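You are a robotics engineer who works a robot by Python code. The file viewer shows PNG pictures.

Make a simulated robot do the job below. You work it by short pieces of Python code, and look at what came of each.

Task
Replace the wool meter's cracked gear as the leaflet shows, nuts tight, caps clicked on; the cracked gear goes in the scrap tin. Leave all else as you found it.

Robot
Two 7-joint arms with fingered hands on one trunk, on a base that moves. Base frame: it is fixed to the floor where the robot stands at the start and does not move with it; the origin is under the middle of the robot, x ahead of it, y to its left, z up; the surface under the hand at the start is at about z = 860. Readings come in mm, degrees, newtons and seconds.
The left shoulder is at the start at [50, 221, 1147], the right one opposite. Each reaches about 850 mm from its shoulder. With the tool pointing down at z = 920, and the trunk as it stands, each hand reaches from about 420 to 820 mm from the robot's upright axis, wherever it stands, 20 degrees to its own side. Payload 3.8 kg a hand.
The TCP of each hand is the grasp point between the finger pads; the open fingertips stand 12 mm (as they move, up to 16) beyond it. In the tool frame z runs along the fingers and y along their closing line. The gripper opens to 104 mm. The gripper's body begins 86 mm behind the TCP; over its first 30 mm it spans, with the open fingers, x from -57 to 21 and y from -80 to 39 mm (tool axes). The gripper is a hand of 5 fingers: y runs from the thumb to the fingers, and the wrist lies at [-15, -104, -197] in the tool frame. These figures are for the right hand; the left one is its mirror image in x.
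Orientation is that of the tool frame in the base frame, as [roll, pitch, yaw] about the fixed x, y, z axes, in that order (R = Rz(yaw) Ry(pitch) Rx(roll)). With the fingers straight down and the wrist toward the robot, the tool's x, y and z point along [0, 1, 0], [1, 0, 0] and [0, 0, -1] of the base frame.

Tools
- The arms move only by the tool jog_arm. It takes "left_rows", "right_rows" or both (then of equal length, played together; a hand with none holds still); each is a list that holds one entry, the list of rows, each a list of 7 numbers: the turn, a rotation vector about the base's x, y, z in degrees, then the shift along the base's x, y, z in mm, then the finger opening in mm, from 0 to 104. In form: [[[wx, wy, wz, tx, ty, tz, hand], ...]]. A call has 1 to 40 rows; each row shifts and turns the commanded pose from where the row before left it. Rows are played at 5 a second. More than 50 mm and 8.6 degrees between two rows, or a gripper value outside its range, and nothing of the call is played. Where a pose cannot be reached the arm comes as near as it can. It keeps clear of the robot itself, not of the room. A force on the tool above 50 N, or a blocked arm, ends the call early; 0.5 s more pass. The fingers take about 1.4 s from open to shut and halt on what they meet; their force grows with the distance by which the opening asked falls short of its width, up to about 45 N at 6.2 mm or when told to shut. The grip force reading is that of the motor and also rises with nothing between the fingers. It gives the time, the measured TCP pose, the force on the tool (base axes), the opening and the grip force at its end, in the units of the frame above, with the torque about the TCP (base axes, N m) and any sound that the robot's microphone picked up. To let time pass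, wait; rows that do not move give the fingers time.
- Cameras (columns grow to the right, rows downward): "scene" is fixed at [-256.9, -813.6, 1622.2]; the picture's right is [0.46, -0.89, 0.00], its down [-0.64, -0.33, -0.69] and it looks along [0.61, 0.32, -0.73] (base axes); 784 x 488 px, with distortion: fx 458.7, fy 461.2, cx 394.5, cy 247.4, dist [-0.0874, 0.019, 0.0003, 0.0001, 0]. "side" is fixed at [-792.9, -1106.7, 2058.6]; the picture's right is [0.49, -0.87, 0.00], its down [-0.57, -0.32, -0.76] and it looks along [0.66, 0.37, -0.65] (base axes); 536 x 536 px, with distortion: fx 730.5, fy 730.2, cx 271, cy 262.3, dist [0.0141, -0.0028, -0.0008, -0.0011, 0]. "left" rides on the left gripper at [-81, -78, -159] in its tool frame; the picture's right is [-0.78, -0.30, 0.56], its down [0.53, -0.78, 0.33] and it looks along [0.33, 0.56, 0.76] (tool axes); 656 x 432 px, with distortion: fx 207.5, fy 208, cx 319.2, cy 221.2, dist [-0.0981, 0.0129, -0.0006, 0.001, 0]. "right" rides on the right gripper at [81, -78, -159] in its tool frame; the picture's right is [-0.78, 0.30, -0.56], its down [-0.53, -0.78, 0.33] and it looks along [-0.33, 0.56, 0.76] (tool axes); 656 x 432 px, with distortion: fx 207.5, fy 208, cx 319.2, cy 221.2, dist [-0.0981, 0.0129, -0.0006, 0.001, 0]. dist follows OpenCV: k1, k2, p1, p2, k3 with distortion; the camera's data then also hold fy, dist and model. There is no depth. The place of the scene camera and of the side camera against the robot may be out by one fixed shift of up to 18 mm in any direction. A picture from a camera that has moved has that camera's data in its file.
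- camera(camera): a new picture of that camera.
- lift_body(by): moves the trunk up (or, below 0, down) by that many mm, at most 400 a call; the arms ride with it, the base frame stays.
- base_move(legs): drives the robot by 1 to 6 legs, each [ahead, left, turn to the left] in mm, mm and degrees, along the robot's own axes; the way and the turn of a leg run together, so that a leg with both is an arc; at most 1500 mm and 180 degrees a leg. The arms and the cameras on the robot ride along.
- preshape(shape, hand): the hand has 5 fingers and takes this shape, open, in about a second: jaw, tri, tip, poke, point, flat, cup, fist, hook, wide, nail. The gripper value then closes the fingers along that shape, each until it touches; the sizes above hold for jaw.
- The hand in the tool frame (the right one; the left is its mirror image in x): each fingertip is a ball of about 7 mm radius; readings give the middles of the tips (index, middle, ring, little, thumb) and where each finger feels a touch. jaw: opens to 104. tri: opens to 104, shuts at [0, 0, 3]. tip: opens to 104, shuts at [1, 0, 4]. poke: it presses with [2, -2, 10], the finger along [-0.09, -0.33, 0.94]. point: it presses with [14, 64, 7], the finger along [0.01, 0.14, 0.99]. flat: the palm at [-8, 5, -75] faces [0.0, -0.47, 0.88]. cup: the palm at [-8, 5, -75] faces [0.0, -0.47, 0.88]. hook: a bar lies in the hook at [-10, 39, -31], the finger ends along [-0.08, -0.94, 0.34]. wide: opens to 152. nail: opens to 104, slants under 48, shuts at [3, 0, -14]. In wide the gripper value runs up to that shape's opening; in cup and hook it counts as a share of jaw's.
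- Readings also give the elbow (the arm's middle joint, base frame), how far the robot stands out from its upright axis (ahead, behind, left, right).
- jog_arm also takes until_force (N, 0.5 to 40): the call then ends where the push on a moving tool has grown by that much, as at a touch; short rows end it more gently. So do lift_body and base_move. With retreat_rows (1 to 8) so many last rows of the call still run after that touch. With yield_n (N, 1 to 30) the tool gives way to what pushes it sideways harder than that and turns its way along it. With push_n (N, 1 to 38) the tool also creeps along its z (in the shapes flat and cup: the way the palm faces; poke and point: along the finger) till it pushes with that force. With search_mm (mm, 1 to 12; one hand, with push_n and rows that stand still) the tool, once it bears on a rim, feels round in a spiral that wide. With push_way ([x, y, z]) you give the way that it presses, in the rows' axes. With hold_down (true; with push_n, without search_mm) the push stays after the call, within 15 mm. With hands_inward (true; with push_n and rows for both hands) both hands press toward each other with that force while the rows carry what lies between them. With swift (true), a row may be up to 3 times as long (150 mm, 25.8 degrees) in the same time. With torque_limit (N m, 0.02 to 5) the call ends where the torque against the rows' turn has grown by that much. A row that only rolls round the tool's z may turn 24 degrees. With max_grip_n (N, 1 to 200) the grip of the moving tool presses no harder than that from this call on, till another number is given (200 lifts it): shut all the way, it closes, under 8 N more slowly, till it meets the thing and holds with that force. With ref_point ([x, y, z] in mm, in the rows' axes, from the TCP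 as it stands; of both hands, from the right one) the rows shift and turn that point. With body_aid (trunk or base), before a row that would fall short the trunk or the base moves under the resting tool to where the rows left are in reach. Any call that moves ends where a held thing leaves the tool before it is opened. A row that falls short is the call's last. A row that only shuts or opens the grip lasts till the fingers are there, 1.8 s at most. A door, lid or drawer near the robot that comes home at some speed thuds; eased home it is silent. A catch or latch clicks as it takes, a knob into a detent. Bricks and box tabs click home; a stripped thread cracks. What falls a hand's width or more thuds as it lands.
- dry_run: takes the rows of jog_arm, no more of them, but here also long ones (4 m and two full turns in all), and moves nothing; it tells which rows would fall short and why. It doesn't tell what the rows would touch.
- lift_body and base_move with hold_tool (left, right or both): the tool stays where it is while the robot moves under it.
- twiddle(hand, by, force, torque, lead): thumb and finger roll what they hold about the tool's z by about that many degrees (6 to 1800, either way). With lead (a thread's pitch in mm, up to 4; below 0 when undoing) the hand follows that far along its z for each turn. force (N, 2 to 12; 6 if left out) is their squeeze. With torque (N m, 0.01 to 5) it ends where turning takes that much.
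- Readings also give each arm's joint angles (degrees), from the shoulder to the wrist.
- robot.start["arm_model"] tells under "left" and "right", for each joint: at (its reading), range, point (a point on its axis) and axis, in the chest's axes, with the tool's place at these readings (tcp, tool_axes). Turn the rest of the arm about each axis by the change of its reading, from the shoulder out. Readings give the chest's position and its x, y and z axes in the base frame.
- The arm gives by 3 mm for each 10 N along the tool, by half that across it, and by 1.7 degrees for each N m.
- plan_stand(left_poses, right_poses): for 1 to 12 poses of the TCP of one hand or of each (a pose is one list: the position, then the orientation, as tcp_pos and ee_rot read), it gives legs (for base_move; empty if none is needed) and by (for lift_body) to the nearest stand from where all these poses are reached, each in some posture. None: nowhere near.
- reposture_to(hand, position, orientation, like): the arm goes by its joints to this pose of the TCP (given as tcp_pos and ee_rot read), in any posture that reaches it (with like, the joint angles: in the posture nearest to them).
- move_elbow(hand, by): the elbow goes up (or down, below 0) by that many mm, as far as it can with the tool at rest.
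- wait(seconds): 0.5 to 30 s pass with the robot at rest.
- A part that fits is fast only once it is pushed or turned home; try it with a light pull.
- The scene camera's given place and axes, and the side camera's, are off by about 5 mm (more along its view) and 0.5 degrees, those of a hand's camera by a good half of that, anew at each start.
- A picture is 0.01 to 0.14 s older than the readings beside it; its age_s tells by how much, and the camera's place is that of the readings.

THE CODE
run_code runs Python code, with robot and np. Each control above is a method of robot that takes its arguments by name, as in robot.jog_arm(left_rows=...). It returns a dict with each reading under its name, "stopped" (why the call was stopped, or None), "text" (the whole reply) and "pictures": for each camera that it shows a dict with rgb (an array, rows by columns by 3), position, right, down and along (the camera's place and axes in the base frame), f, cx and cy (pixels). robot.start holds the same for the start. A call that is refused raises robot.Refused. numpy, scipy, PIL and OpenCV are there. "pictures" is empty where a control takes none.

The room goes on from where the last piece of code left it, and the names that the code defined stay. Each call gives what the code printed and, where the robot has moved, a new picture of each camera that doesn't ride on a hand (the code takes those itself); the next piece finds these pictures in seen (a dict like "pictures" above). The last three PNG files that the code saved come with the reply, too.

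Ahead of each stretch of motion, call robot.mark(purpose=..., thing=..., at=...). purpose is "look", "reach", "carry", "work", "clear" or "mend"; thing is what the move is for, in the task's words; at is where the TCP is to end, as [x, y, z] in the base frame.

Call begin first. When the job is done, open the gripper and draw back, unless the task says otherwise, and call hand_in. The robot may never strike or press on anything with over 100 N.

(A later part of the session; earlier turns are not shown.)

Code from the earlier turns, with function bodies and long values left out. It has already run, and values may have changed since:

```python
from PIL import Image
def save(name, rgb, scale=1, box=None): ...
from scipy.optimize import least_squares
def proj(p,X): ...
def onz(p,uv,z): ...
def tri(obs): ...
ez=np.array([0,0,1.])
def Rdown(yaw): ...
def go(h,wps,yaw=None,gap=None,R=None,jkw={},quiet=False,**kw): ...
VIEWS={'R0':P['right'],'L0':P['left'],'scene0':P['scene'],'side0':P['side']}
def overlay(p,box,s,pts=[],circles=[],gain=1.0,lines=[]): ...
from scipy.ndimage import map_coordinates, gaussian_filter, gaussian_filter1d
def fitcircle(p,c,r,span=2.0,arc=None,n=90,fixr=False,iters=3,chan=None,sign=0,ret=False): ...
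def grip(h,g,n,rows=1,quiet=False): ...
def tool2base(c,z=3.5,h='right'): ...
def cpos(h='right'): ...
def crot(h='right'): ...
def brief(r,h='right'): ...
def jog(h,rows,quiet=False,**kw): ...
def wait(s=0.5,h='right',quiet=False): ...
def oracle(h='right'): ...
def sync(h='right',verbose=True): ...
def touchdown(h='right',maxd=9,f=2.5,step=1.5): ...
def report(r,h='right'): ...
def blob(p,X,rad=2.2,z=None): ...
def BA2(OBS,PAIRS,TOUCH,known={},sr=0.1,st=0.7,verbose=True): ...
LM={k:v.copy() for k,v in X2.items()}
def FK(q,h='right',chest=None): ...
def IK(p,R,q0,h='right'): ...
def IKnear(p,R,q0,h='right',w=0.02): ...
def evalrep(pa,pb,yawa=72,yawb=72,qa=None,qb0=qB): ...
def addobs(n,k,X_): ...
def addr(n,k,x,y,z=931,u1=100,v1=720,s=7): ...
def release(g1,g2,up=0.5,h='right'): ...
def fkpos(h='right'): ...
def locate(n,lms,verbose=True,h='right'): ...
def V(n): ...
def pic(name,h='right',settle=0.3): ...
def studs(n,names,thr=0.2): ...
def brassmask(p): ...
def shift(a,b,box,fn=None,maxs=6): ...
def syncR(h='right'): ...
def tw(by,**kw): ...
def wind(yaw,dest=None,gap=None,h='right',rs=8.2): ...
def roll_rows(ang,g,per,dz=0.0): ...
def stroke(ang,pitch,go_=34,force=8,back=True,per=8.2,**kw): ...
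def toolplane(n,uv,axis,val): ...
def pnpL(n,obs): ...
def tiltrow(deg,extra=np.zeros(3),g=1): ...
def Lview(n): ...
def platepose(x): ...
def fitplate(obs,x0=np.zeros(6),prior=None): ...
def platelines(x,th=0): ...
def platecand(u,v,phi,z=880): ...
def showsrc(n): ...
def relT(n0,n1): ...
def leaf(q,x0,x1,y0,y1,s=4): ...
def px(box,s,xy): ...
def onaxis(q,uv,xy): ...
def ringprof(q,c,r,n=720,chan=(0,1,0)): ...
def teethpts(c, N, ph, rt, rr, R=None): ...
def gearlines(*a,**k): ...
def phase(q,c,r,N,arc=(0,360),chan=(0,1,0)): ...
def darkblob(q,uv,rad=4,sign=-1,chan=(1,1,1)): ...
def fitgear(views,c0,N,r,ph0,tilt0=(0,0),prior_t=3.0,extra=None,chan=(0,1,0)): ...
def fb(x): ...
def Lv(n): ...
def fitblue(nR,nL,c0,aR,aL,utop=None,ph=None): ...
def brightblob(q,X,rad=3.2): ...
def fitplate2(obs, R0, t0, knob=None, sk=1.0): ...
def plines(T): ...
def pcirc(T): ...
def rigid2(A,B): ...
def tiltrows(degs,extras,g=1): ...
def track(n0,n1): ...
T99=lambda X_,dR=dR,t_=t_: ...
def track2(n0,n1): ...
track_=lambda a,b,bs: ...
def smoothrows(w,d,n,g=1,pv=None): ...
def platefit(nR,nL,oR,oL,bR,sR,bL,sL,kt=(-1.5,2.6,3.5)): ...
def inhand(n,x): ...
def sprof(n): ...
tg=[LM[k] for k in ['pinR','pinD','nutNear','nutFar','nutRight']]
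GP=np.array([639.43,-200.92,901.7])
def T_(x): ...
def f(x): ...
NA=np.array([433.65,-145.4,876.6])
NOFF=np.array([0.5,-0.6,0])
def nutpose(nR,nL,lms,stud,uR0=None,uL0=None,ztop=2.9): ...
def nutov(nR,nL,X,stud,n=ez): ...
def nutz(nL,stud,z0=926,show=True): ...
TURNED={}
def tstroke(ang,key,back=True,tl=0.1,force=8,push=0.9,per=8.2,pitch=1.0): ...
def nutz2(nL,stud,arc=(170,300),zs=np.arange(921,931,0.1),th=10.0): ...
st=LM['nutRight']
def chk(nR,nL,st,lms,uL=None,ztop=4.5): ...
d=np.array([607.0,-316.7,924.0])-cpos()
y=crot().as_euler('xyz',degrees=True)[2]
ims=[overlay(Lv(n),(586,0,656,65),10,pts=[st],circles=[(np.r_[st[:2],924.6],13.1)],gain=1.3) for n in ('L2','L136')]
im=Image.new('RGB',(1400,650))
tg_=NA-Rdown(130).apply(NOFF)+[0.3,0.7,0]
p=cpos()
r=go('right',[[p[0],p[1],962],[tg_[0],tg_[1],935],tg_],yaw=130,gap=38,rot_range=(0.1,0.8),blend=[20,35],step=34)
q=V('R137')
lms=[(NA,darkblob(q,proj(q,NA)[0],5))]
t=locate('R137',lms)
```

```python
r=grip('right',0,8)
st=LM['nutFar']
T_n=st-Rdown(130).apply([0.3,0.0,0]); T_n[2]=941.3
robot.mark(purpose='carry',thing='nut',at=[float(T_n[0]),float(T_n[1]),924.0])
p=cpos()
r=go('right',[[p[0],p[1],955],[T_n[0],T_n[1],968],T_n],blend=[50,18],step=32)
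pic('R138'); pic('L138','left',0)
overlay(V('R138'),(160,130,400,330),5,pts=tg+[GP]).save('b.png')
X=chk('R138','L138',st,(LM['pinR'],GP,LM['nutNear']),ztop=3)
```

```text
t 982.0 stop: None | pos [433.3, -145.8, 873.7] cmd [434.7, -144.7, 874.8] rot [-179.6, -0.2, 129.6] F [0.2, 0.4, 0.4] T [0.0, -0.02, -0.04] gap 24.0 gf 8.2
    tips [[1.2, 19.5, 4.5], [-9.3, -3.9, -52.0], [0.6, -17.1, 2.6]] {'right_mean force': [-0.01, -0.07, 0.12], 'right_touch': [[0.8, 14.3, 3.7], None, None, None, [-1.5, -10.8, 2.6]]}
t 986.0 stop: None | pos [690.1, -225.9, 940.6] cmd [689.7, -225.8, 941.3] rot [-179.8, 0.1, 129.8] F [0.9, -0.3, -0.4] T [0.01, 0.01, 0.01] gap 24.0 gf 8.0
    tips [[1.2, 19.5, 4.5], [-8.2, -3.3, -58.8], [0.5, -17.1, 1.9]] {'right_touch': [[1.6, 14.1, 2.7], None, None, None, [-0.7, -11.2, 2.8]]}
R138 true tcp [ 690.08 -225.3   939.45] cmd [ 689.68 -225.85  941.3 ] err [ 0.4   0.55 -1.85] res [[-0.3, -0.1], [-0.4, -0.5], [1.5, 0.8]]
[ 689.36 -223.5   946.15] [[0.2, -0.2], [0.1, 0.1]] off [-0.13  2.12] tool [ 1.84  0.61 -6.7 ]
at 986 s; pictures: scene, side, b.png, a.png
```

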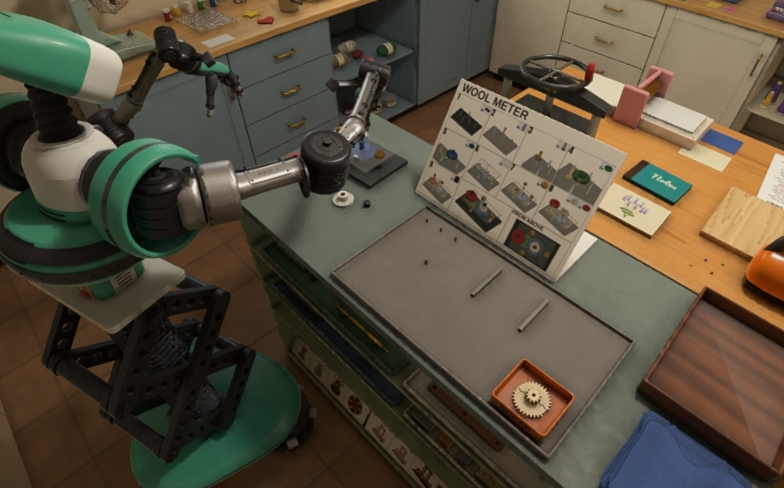

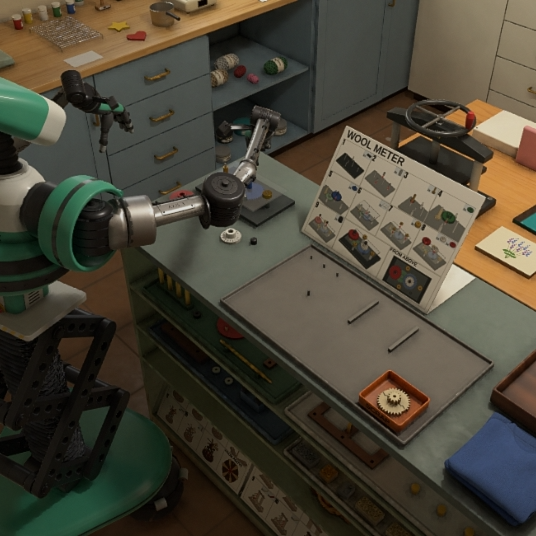

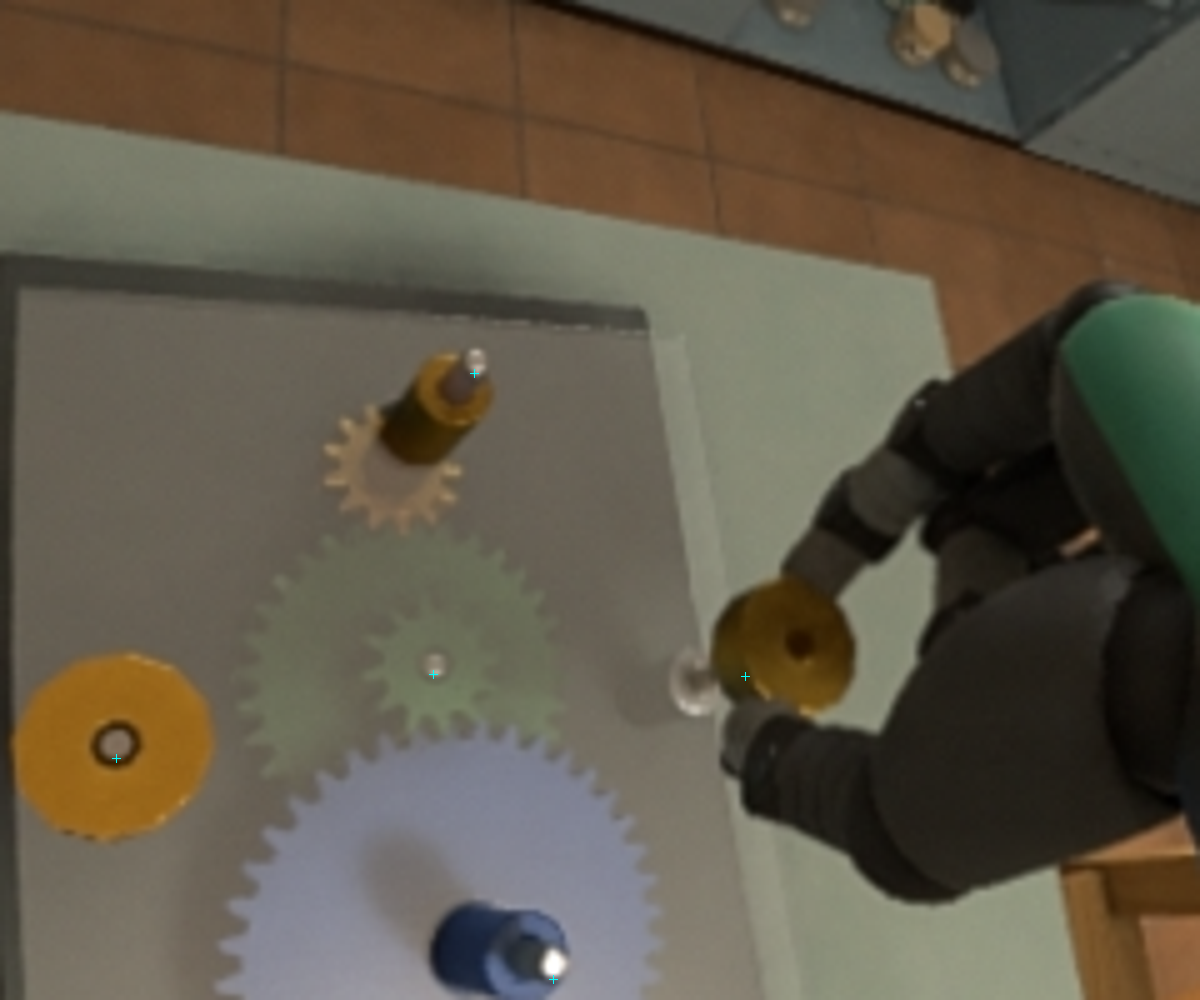

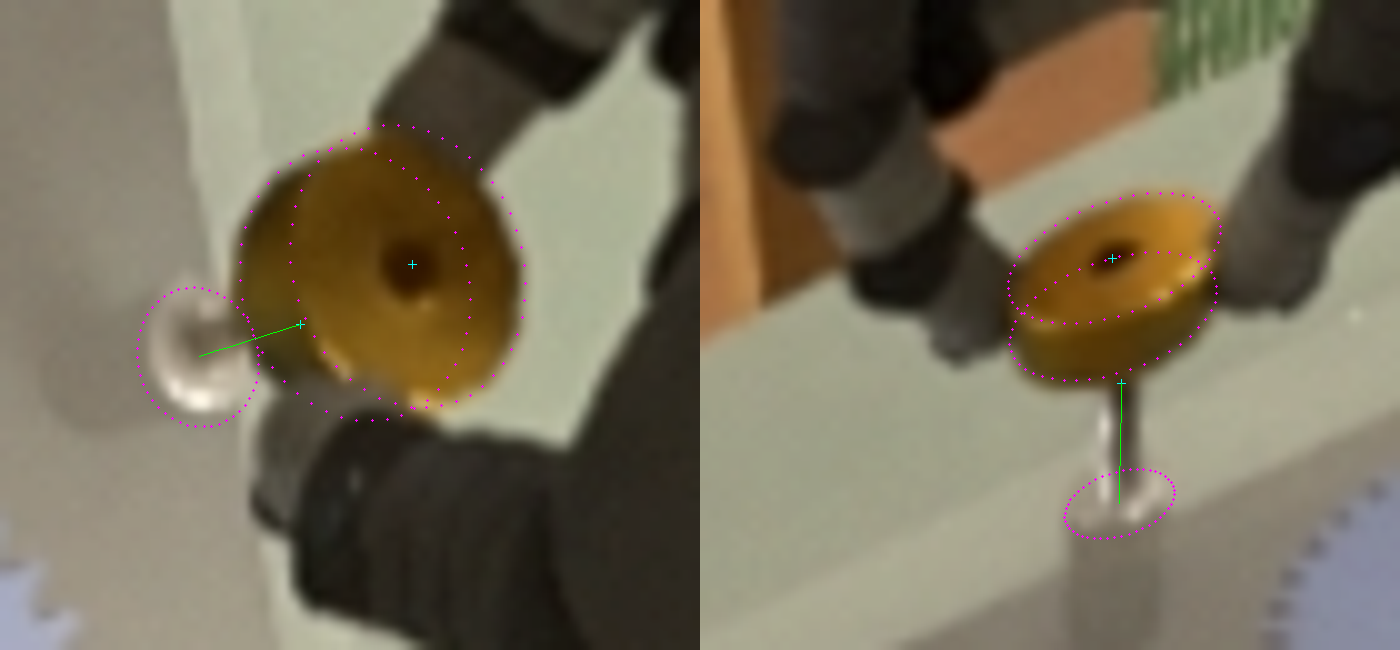

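```python
b=(160,130)
obs=[(LM['pinR'],px(b,5,(475,360))),(GP,px(b,5,(434,664))),(LM['nutNear'],px(b,5,(116,744))),(LM['pinD'],px(b,5,(551,962)))]
t=locate('R138',obs); q=V('R138'); ql=Lv('L138')
X0=t+crot().apply([0.6,-0.5,-4])
u=darkblob(q,proj(q,X0)[0],5); uL=darkblob(ql,proj(ql,X0)[0],4)
X,res=tri([(q,u),(ql,uL)]); print(X.round(2),res,'off',(X-st)[:2].round(2),'tool',crot().inv().apply(X-t).round(2))
from scipy.spatial import ConvexHull
def silh(q,X,n,r=12.8,h=10):
    a=np.cross(n,[1,0,0]); a/=np.linalg.norm(a); b_=np.cross(n,a); th=np.linspace(0,2*np.pi,90,endpoint=False)[:,None]
    C=r*(np.cos(th)*a+np.sin(th)*b_); P=np.vstack([proj(q,X+C),proj(q,X-n*h+C)]); return ConvexHull(P).equations
def edgepts(q,c,n=72):
    img=np.asarray(q['rgb']).astype(float); sat=(img[...,0]+img[...,1]-2*img[...,2])/(img.sum(2)+20); out=[]
    for a in np.linspace(0,2*np.pi,n,endpoint=False):
        rr=np.arange(4,22,0.1); P=c+rr[:,None]*[np.cos(a),np.sin(a)]
        v=map_coordinates(img[...,2]-0.25*img[...,1],[P[:,1],P[:,0]],order=3); s_=map_coordinates(sat,[P[:,1],P[:,0]],order=1)
        k=np.where(s_<0.35)[0]
        if len(k)==0: continue
        g=gaussian_filter1d(v,3,order=1); lo=max(k[0]-15,0); j=lo+g[lo:k[0]+15].argmax()
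        if g[j]>0.6: out.append(P[j])
    return np.array(out)
def fitnut(q,ql,X,u,uL):
    E=[edgepts(q_,proj(q_,X-ez*5)[0]) for q_ in (q,ql)]
    def f(x):
        n=np.array([x[3],x[4],1.0]); n/=np.linalg.norm(n); r=[]
        for q_,e,u_ in zip((q,ql),E,(u,uL)):
            H=silh(q_,x[:3],n,x[5],x[6]); r.append((e@H[:,:2].T+H[:,2]).max(1)); r.append((proj(q_,x[:3])[0]-u_)*4)
        r.append([(x[5]-12.8)*3,(x[6]-10)*2])
        return np.concatenate(r)
    s=least_squares(f,[*X,0,0,12.8,10],loss='cauchy',f_scale=0.4,diff_step=None,x_scale=[1,1,1,.1,.1,1,1]); x=s.x
    n=np.array([x[3],x[4],1.0]); n/=np.linalg.norm(n)
    print('top',x[:3].round(2),'tilt deg',np.degrees(x[3:5]).round(1),'r,h',x[5:].round(1),'bottom',(x[:3]-16*n).round(2),[len(e) for e in E],np.median(np.abs(s.fun)).round(2))
    return x[:3],n
Xn,nn=fitnut(q,ql,X,u,uL)
for nR,nL in (('R120','L120'),('R127','L127')):
    q_,ql_=V(nR),Lv(nL); X_=np.r_[LM['nutNear'][:2],944 if nR=='R120' else 924.5]
    sg=-1 if nR=='R120' else 1
    if nR=='R120':
        u_,uL_=darkblob(q_,proj(q_,X_)[0],5),darkblob(ql_,proj(ql_,X_)[0],5); fitnut(q_,ql_,X_,u_,uL_)
nutov('R138','L138',Xn,st,nn)
```

```text
R138 true tcp [ 689.8  -226.49  939.46] cmd [ 689.68 -225.85  941.3 ] err [ 0.12 -0.65 -1.84] res [[-0.2, 0.4], [-0.3, -0.1], [0.1, -0.3], [0.1, 0.4]]
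[ 690.4  -224.71  944.83] [[0.4, -0.4], [0.3, 0.2]] off [0.91 0.9 ] tool [ 0.98  1.6  -5.37]
top [ 689.66 -224.84  945.12] tilt deg [-0.3  0.2] r,h [12.7 10.7] bottom [ 689.75 -224.9   929.12] [72, 70] 0.27
top [ 584.01 -195.09  944.13] tilt deg [0.  0.6] r,h [13.  10.2] bottom [ 584.01 -195.27  928.13] [71, 69] 0.31
at 986 s; pictures: a.png
```

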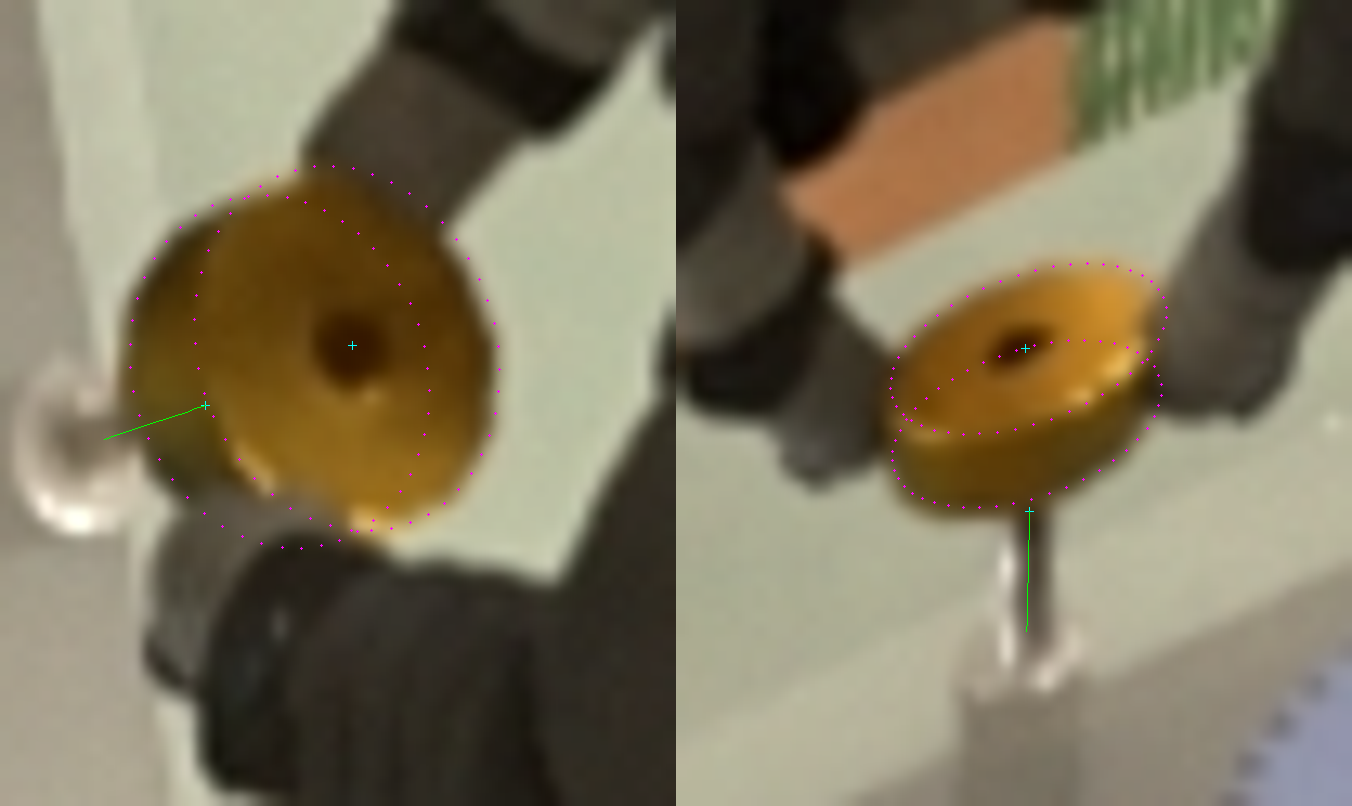

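```python
rows=[[0,0,0,-0.5,-0.9,-1,0]]+[[0,0,0,0,0,-1.75,0]]*9
r=jog('right',rows,until_force=3.5)
sync()
pic('R139'); pic('L139','left',0)
X=chk('R139','L139',st,(LM['pinR'],GP,LM['pinD']),ztop=5)
```

```text
t 988.5 stop: None | pos [689.4, -226.8, 925.0] cmd [689.2, -226.7, 924.6] rot [180.0, 0.1, 129.7] F [1.9, 0.9, 2.1] T [-0.01, -0.01, -0.02] gap 22.6 gf 8.5
    tips [[-0.9, 18.7, 3.9], [-8.2, -3.3, -58.8], [0.3, -17.5, 3.0]] {'right_touch': [[0.3, 13.6, 4.2], None, None, None, [0.4, -11.4, 1.9]]}
sync [-0.61  0.41 -0.86] -> [ 688.57 -226.33  923.69]
R139 true tcp [ 688.   -226.22  925.24] cmd [ 688.57 -226.33  923.69] err [-0.57  0.12  1.55] res [[-0.3, -0.1], [-0.2, -0.6], [0.2, 0.4]]
[ 688.97 -224.59  930.22] [[0.2, -0.2], [0.1, 0.1]] off [-0.52  1.03] tool [ 0.63  1.79 -4.99]
at 988 s; pictures: scene, side, a.png
```

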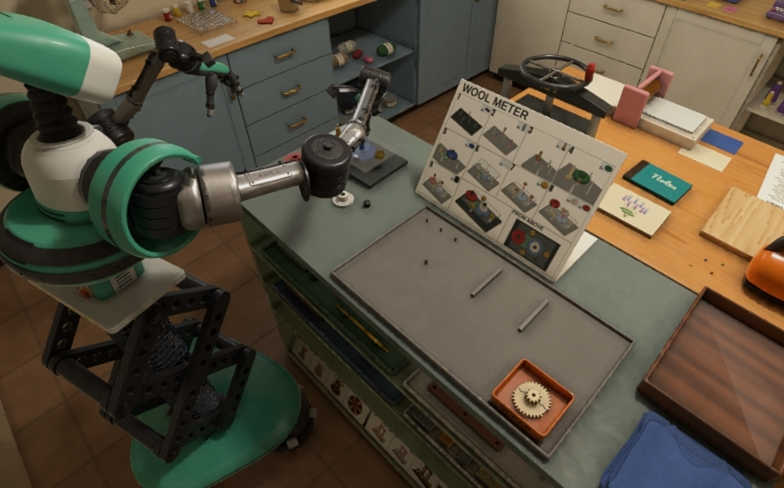

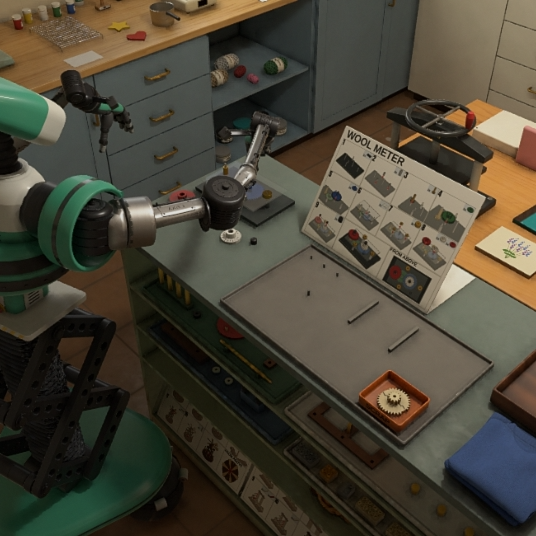

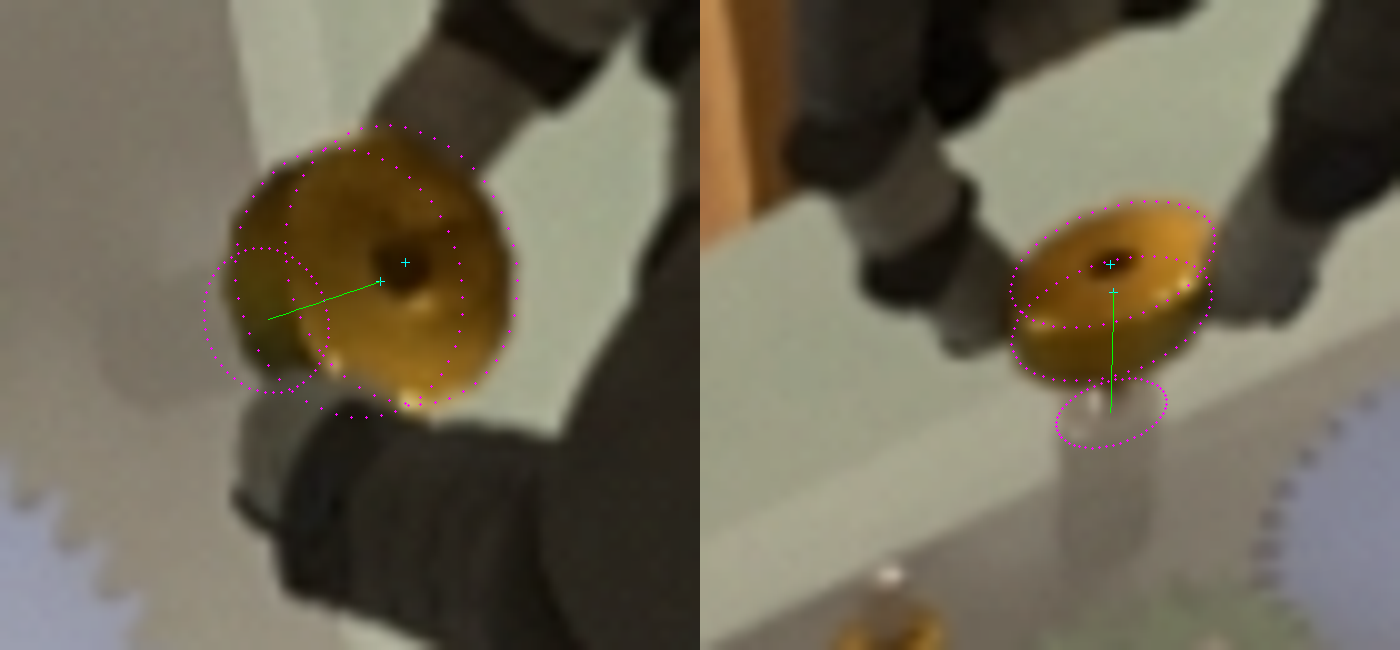

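```python
for a in (-92,-105,-120,-135):
    d=robot.dry_run(right_rows=[[[0,0,a,0,0,-4,0]]]); print(a,d['text'][:200].replace('\n',' '))
for a in (3,8,14):
    d=robot.dry_run(right_rows=[[[0,0,a,0,0,-4,0]]]); print(a,d['text'][:200].replace('\n',' '))
```

```text
-92 every row is in reach right fingertips at the last pose, as now bent (base frame): [[700.0, -242.0, 916.0], [681.0, -229.0, 979.0], [667.0, -239.0, 986.0], [656.0, -245.0, 990.0], [679.0, -213.0, 917.
-105 every row is in reach right fingertips at the last pose, as now bent (base frame): [[697.0, -244.0, 916.0], [680.0, -228.0, 979.0], [664.0, -234.0, 986.0], [653.0, -237.0, 990.0], [683.0, -211.0, 917.
-120 every row is in reach right fingertips at the last pose, as now bent (base frame): [[692.0, -246.0, 916.0], [680.0, -225.0, 979.0], [664.0, -227.0, 986.0], [651.0, -227.0, 990.0], [687.0, -210.0, 917.
-135 right hand would fall short: row 1 (row 1: the arm is stretched; short by 2.0 mm and 9.0 degrees; the last pose is in reach with the trunk moved by -50.0 mm; with body_aid the robot looks for a place 
3 every row is in reach right fingertips at the last pose, as now bent (base frame): [[703.0, -214.0, 916.0], [692.0, -235.0, 979.0], [703.0, -248.0, 986.0], [710.0, -258.0, 990.0], [676.0, -238.0, 917.
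8 every row is in reach right fingertips at the last pose, as now bent (base frame): [[702.0, -213.0, 916.0], [693.0, -234.0, 979.0], [705.0, -247.0, 986.0], [712.0, -256.0, 990.0], [677.0, -239.0, 917.
14 every row is in reach right fingertips at the last pose, as now bent (base frame): [[700.0, -212.0, 916.0], [693.0, -234.0, 979.0], [707.0, -245.0, 986.0], [715.0, -253.0, 990.0], [678.0, -240.0, 917.
at 988 s; pictures: scene, side
```

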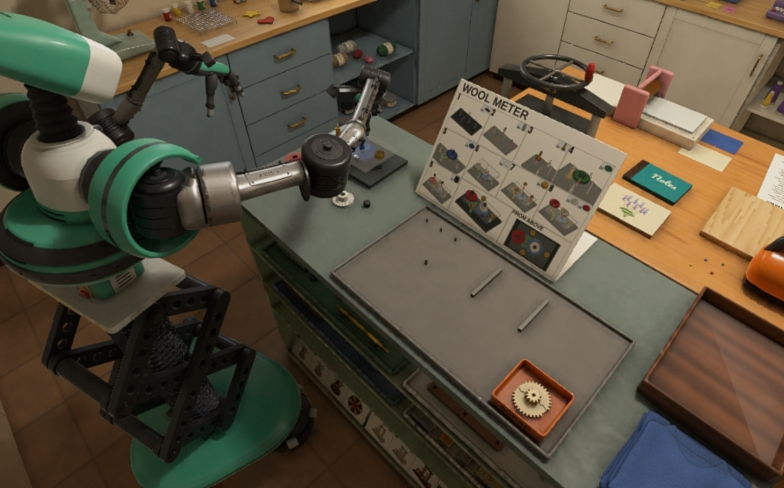

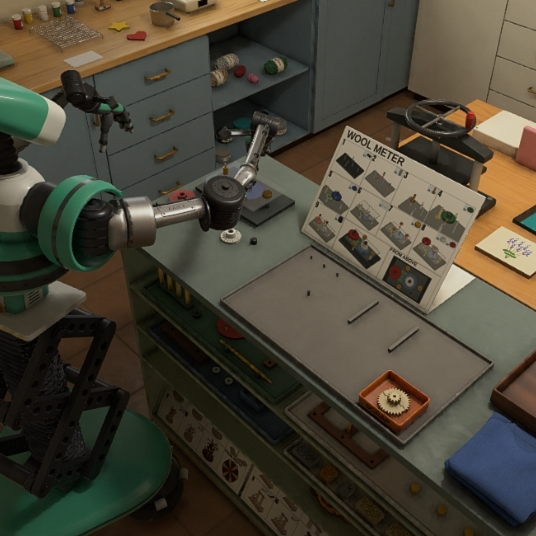

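```python
robot.mark(purpose='work',thing='nut',at=[689.5,-225.4,921.0])
r=jog('right',roll_rows(-100,0,8.2),push_n=2.5,ref_point=[0.9,1.3,0],torque_limit=0.15)
syncR(); TURNED['far']=100
d=np.array([689.4,-225.4,924.2])-cpos()
y=crot().as_euler('xyz',degrees=True)[2]
r=jog('right',[[0,0,0,0,0,0,34],[0,0,0,*d,34]]+roll_rows(133-y,34,16))
pic('L140','left',0)
for i in range(5):
    r=tstroke(105,'far',push=0.8)
    if r['stopped']: break
pic('L141','left',0); pic('R141')
ims=[overlay(Lv(n),(460,35,510,85),13,pts=[st],circles=[(np.r_[st[:2],928.5],13.1)],gain=1.3) for n in ('L140','L141')]
im=Image.new('RGB',(1300,650)); im.paste(ims[0],(0,0)); im.paste(ims[1],(650,0)); im.save('a.png')
save('b.png',VIEWS['R141']['rgb'],6,(250,190,380,320))
```

```text
t 991.6 stop: None | pos [687.9, -224.6, 922.9] cmd [688.6, -226.3, 923.7] rot [179.9, 0.0, 29.6] F [1.5, -0.9, 1.6] T [0.03, 0.0, 0.03] gap 23.5 gf 7.9
    tips [[1.5, 17.2, 3.4], [-8.2, -3.3, -58.8], [0.4, -17.6, 3.7]] {'right_touch': [[0.8, 13.1, 3.7], None, None, None, [-0.2, -11.6, 3.4]]}
sync [-0.48  1.11 -0.56] -> [ 688.09 -225.23  923.13]
t 995.0 stop: None | pos [688.1, -224.4, 922.8] cmd [689.4, -225.4, 924.2] rot [180.0, 0.0, 133.4] F [-0.3, -0.8, -0.1] T [-0.02, -0.03, -0.02] gap 35.0 gf 0.1
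    tips [[-0.2, 23.9, 4.0], [-8.3, -4.4, -47.1], [-0.1, -24.9, 2.4]] {}
turn 105 (sum 205) stop  F [-0.9, 0.2, -0.8] Tz 0.03 gf 3.4 touch [[0.6, 13.0, 3.8], [0.5, -11.7, 3.7]] 
turn 105 (sum 310) stop  F [2.2, 1.2, 1.9] Tz 0.01 gf 7.4 touch [[1.8, 13.4, 3.4], [-0.2, -11.3, 2.3]] 
turn 105 (sum 415) stop  F [0.3, -1.7, 0.5] Tz 0.03 gf 7.6 touch [[-0.9, 11.8, 4.5], [-0.2, -12.8, 2.6]] 
turn 105 (sum 520) stop  F [1.0, -0.4, 0.9] Tz 0.0 gf 8.2 touch [[1.6, 13.2, 4.5], [-0.3, -12.8, 2.6]] 
turn 105 (sum 625) stop  F [1.0, -0.4, 1.0] Tz 0.01 gf 6.7 touch [[0.2, 11.8, 3.6], [-0.1, -12.4, 2.1]]
at 1031 s; pictures: scene, side, a.png, b.png
```

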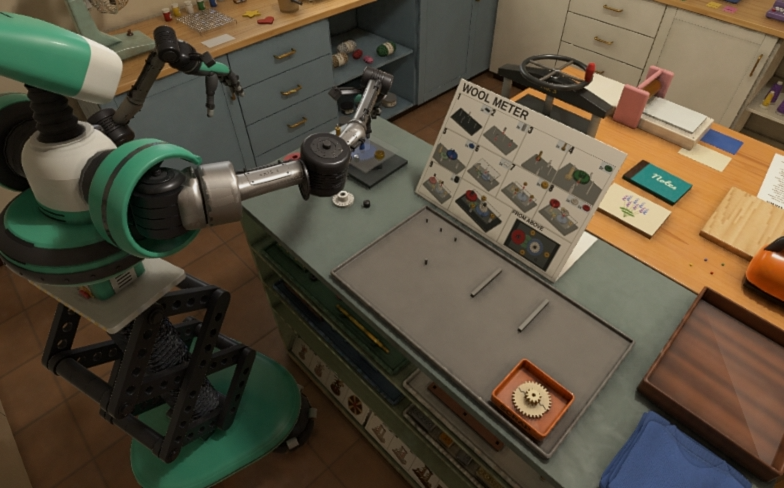

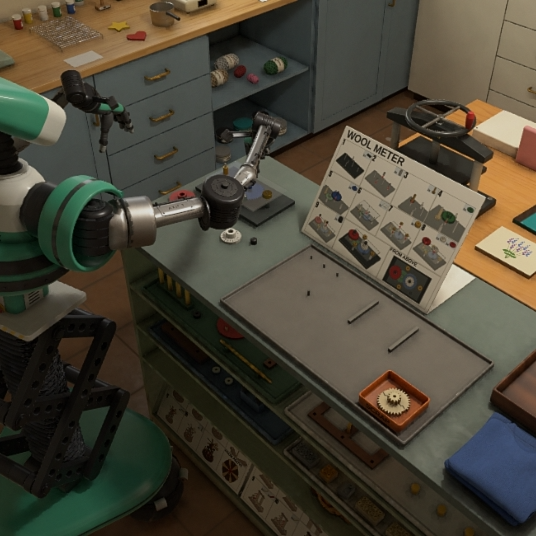

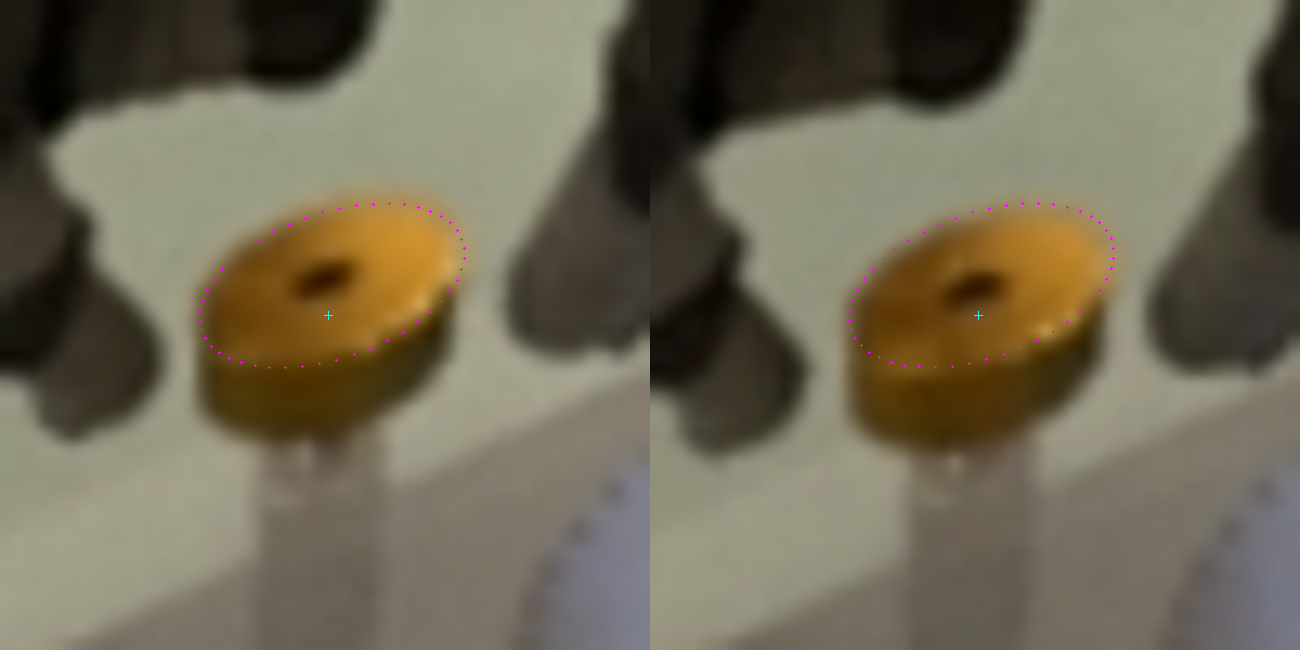

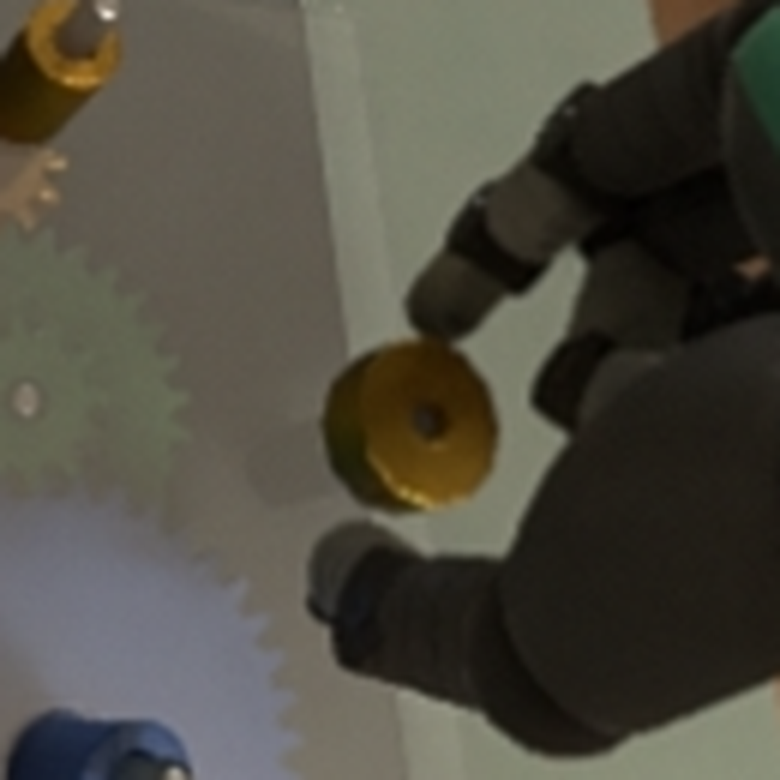

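```python
for i in range(11):
    last=TURNED['far']>1350
    r=tstroke(105,'far',push=0.6,force=15 if last else 8,tl=0.13 if last else 0.11)
    if r['stopped']: break
if r['stopped']:
    syncR(); r=wait(0.5); print(r['right_mean force'])
pic('L142','left',0); pic('R142')
ims=[overlay(Lv(n),(460,35,510,85),13,pts=[st],circles=[(np.r_[st[:2],924.6],13.1)],gain=1.3) for n in ('L2','L142')]
im=Image.new('RGB',(1300,650)); im.paste(ims[0],(0,0)); im.paste(ims[1],(650,0)); im.save('a.png')
save('b.png',VIEWS['R142']['rgb'],6,(250,190,380,320))
```

```text
turn 105 (sum 730) stop  F [0.0, -1.1, 0.1] Tz 0.04 gf 8.3 touch [[0.5, 12.5, 3.6], [-1.5, -12.5, 3.5]] 
turn 105 (sum 835) stop  F [0.8, -1.9, -0.8] Tz 0.03 gf 7.9 touch [[0.9, 13.6, 3.6], [-0.5, -12.5, 3.5]] 
turn 105 (sum 940) stop  F [0.8, -2.7, -1.1] Tz 0.04 gf 7.5 touch [[0.8, 12.9, 4.0], [0.5, -12.5, 3.5]] 
turn 105 (sum 1045) stop  F [5.9, 1.3, 0.1] Tz 0.01 gf 8.0 touch [[-1.4, 12.4, 3.6], [-1.3, -13.7, 2.9]] 
turn 105 (sum 1150) stop  F [0.5, -0.1, -0.1] Tz 0.02 gf 8.0 touch [[0.8, 13.0, 4.1], [0.4, -11.5, 3.3]] 
turn 105 (sum 1256) stop  F [1.8, 1.3, 0.3] Tz -0.04 gf 7.7 touch [[-0.7, 12.8, 3.7], [0.9, -11.7, 3.7]] 
turn 105 (sum 1361) stop  F [-1.7, -0.1, 0.6] Tz 0.04 gf 3.5 touch [[0.0, 12.5, 3.4], [1.1, -11.7, 3.2]] 
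turn 105 (sum 1466) stop  F [2.2, 0.6, -0.7] Tz 0.04 gf 15.3 touch [[1.1, 12.7, 4.6], [0.5, -12.1, 1.8]] 
turn 105 (sum 1572) stop  F [6.3, 1.0, -0.4] Tz -0.03 gf 15.1 touch [[-0.7, 13.0, 4.1], [0.1, -13.4, 2.6]] 
turn 65 (sum 1637) stop stopped in row 11 (right hand): the torque grew by the amount asked; t F [1.6, -0.2, 0.4] Tz 0.18 gf 14.4 touch [[-1.1, 11.8, 4.4], [1.0, -13.9, 1.8]] 
sync [-0.2   0.76  3.73] -> [ 689.2  -224.64  923.25]
t 1101.3 stop: None | pos [690.9, -225.5, 922.2] cmd [689.2, -224.6, 923.3] rot [179.7, -0.3, 67.6] F [2.5, 0.2, -0.6] T [0.01, -0.07, 0.15] gap 19.0 gf 15.2
    tips [[0.1, 16.4, 3.6], [-7.6, -1.9, -58.7], [-1.0, -17.8, 1.9]] {'right_mean force': [2.38, -1.05, -0.08], 'right_touch': [[-1.4, 11.7, 3.8], None, None, None, [0.4, -15.0, 1.3]]}
[2.38, -1.05, -0.08]
at 1101 s; pictures: scene, side, a.png, b.png
```

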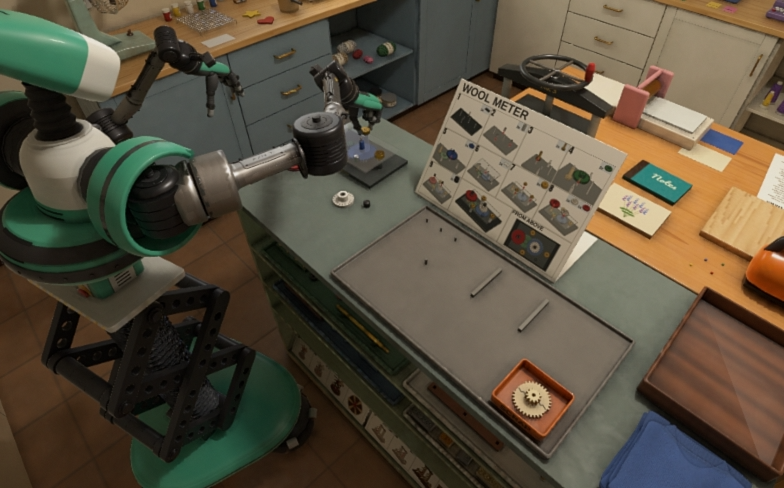

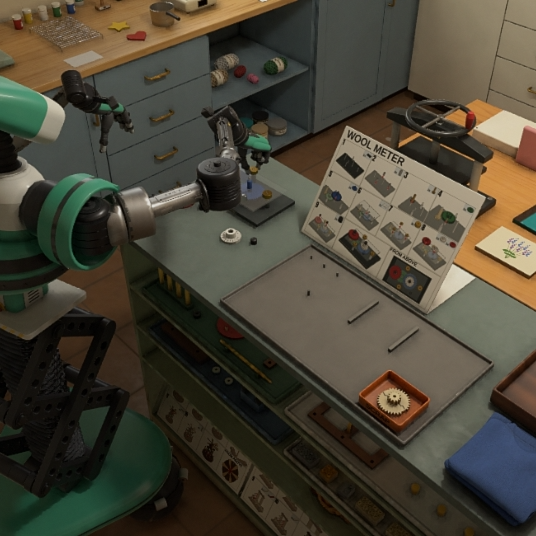

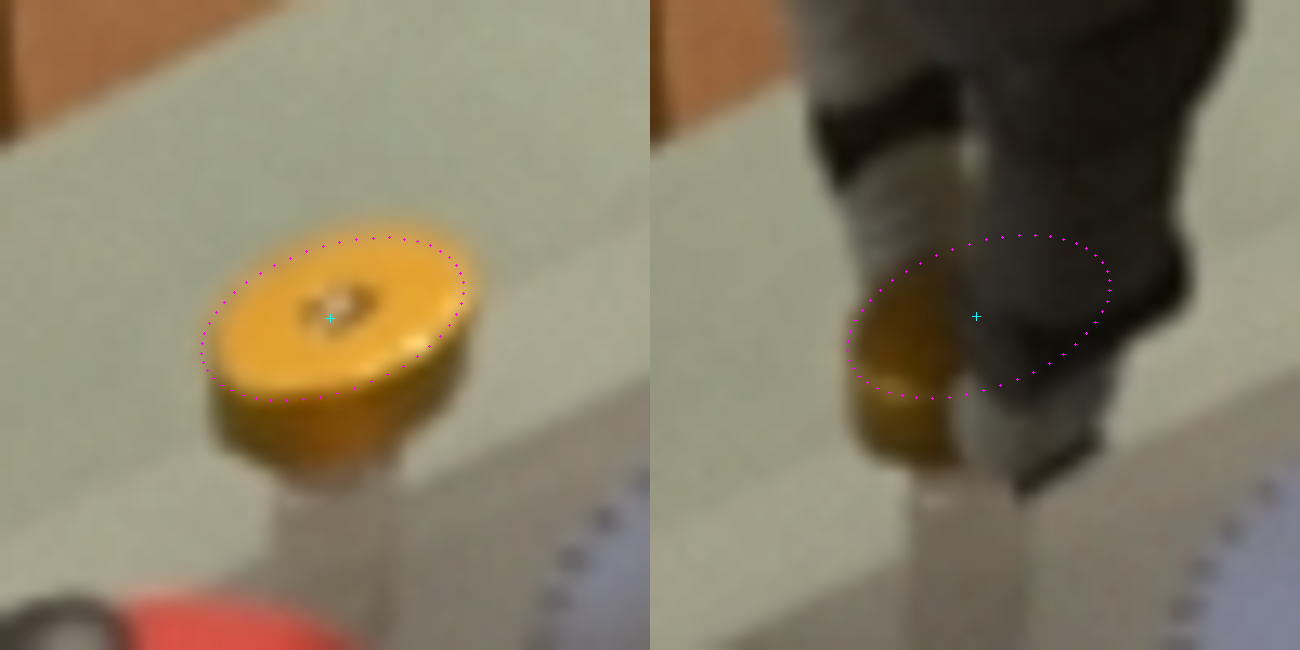

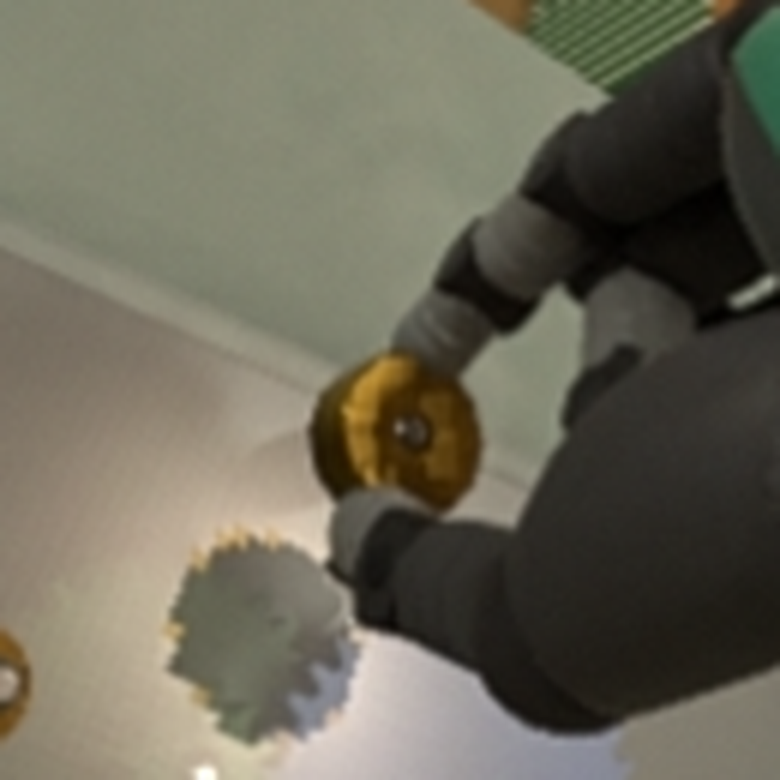

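```python
def hubfit(views,c0,zs,r0,span=2.5):
    for z in zs:
        out=[fitcircle(q_,[c0[0],c0[1],z],r0,span=span) for q_ in views]
        print(z,[(o[0][:2].round(2).tolist(),round(o[1],2),round(o[2],2)) for o in out])
q=V('R117'); c=onz(q,np.array([419,712])/2,884); print(c)
print('dial hub'); hubfit([V('R117'),V('R120'),V('R130')],c,[882,884,886],12)
print('dial bore'); hubfit([V('R117'),V('R120'),V('R130')],c,[882,884,886],7.5,span=1.5)
print('red bore'); hubfit([V('R118'),V('R120'),Lv('L117'),V('R137')],[533.8,-86.7],[884,886,888],7.3,span=1.8)
save('a.png',VIEWS['R130']['rgb'],2)
save('b.png',VIEWS['R120']['rgb'],2)
```

```text
[ 458.87 -290.86  884.  ]
dial hub
882 [([459.41, -291.0], np.float64(13.15), 0.87), ([458.31, -292.26], np.float64(12.89), 0.79), ([458.52, -290.07], np.float64(13.06), 0.93)]
884 [([458.95, -290.84], np.float64(13.01), 0.88), ([458.4, -291.47], np.float64(12.78), 0.79), ([458.85, -290.57], np.float64(12.94), 0.93)]
886 [([458.5, -290.67], np.float64(12.86), 0.87), ([458.51, -290.67], np.float64(12.66), 0.8), ([459.18, -291.06], np.float64(12.82), 0.93)]
dial bore
882 [([459.3, -291.12], np.float64(7.41), 1.0), ([458.11, -292.58], np.float64(7.34), 1.0), ([458.37, -289.98], np.float64(7.34), 1.0)]
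884 [([458.85, -290.95], np.float64(7.33), 1.0), ([458.21, -291.77], np.float64(7.27), 1.0), ([458.7, -290.48], np.float64(7.28), 1.0)]
886 [([458.4, -290.78], np.float64(7.24), 1.0), ([458.32, -290.97], np.float64(7.2), 1.0), ([459.03, -290.98], np.float64(7.21), 1.0)]
red bore
884 [([536.02, -85.02], np.float64(7.13), 0.99), ([535.15, -85.01], np.float64(7.23), 1.0), ([535.86, -86.52], np.float64(7.05), 1.0), ([536.83, -85.79], np.float64(7.05), 0.97)]
886 [([534.69, -86.35], np.float64(7.06), 0.99), ([534.55, -86.09], np.float64(7.16), 1.0), ([535.1, -85.9], np.float64(7.01), 1.0), ([534.08, -86.37], np.float64(6.96), 0.84)]
888 [([533.37, -87.67], np.float64(6.99), 0.99), ([533.95, -87.17], np.float64(7.1), 1.0), ([534.33, -85.29], np.float64(6.96), 1.0), ([531.25, -86.94], np.float64(6.88), 0.88)]
at 1101 s; pictures: a.png, b.png
```

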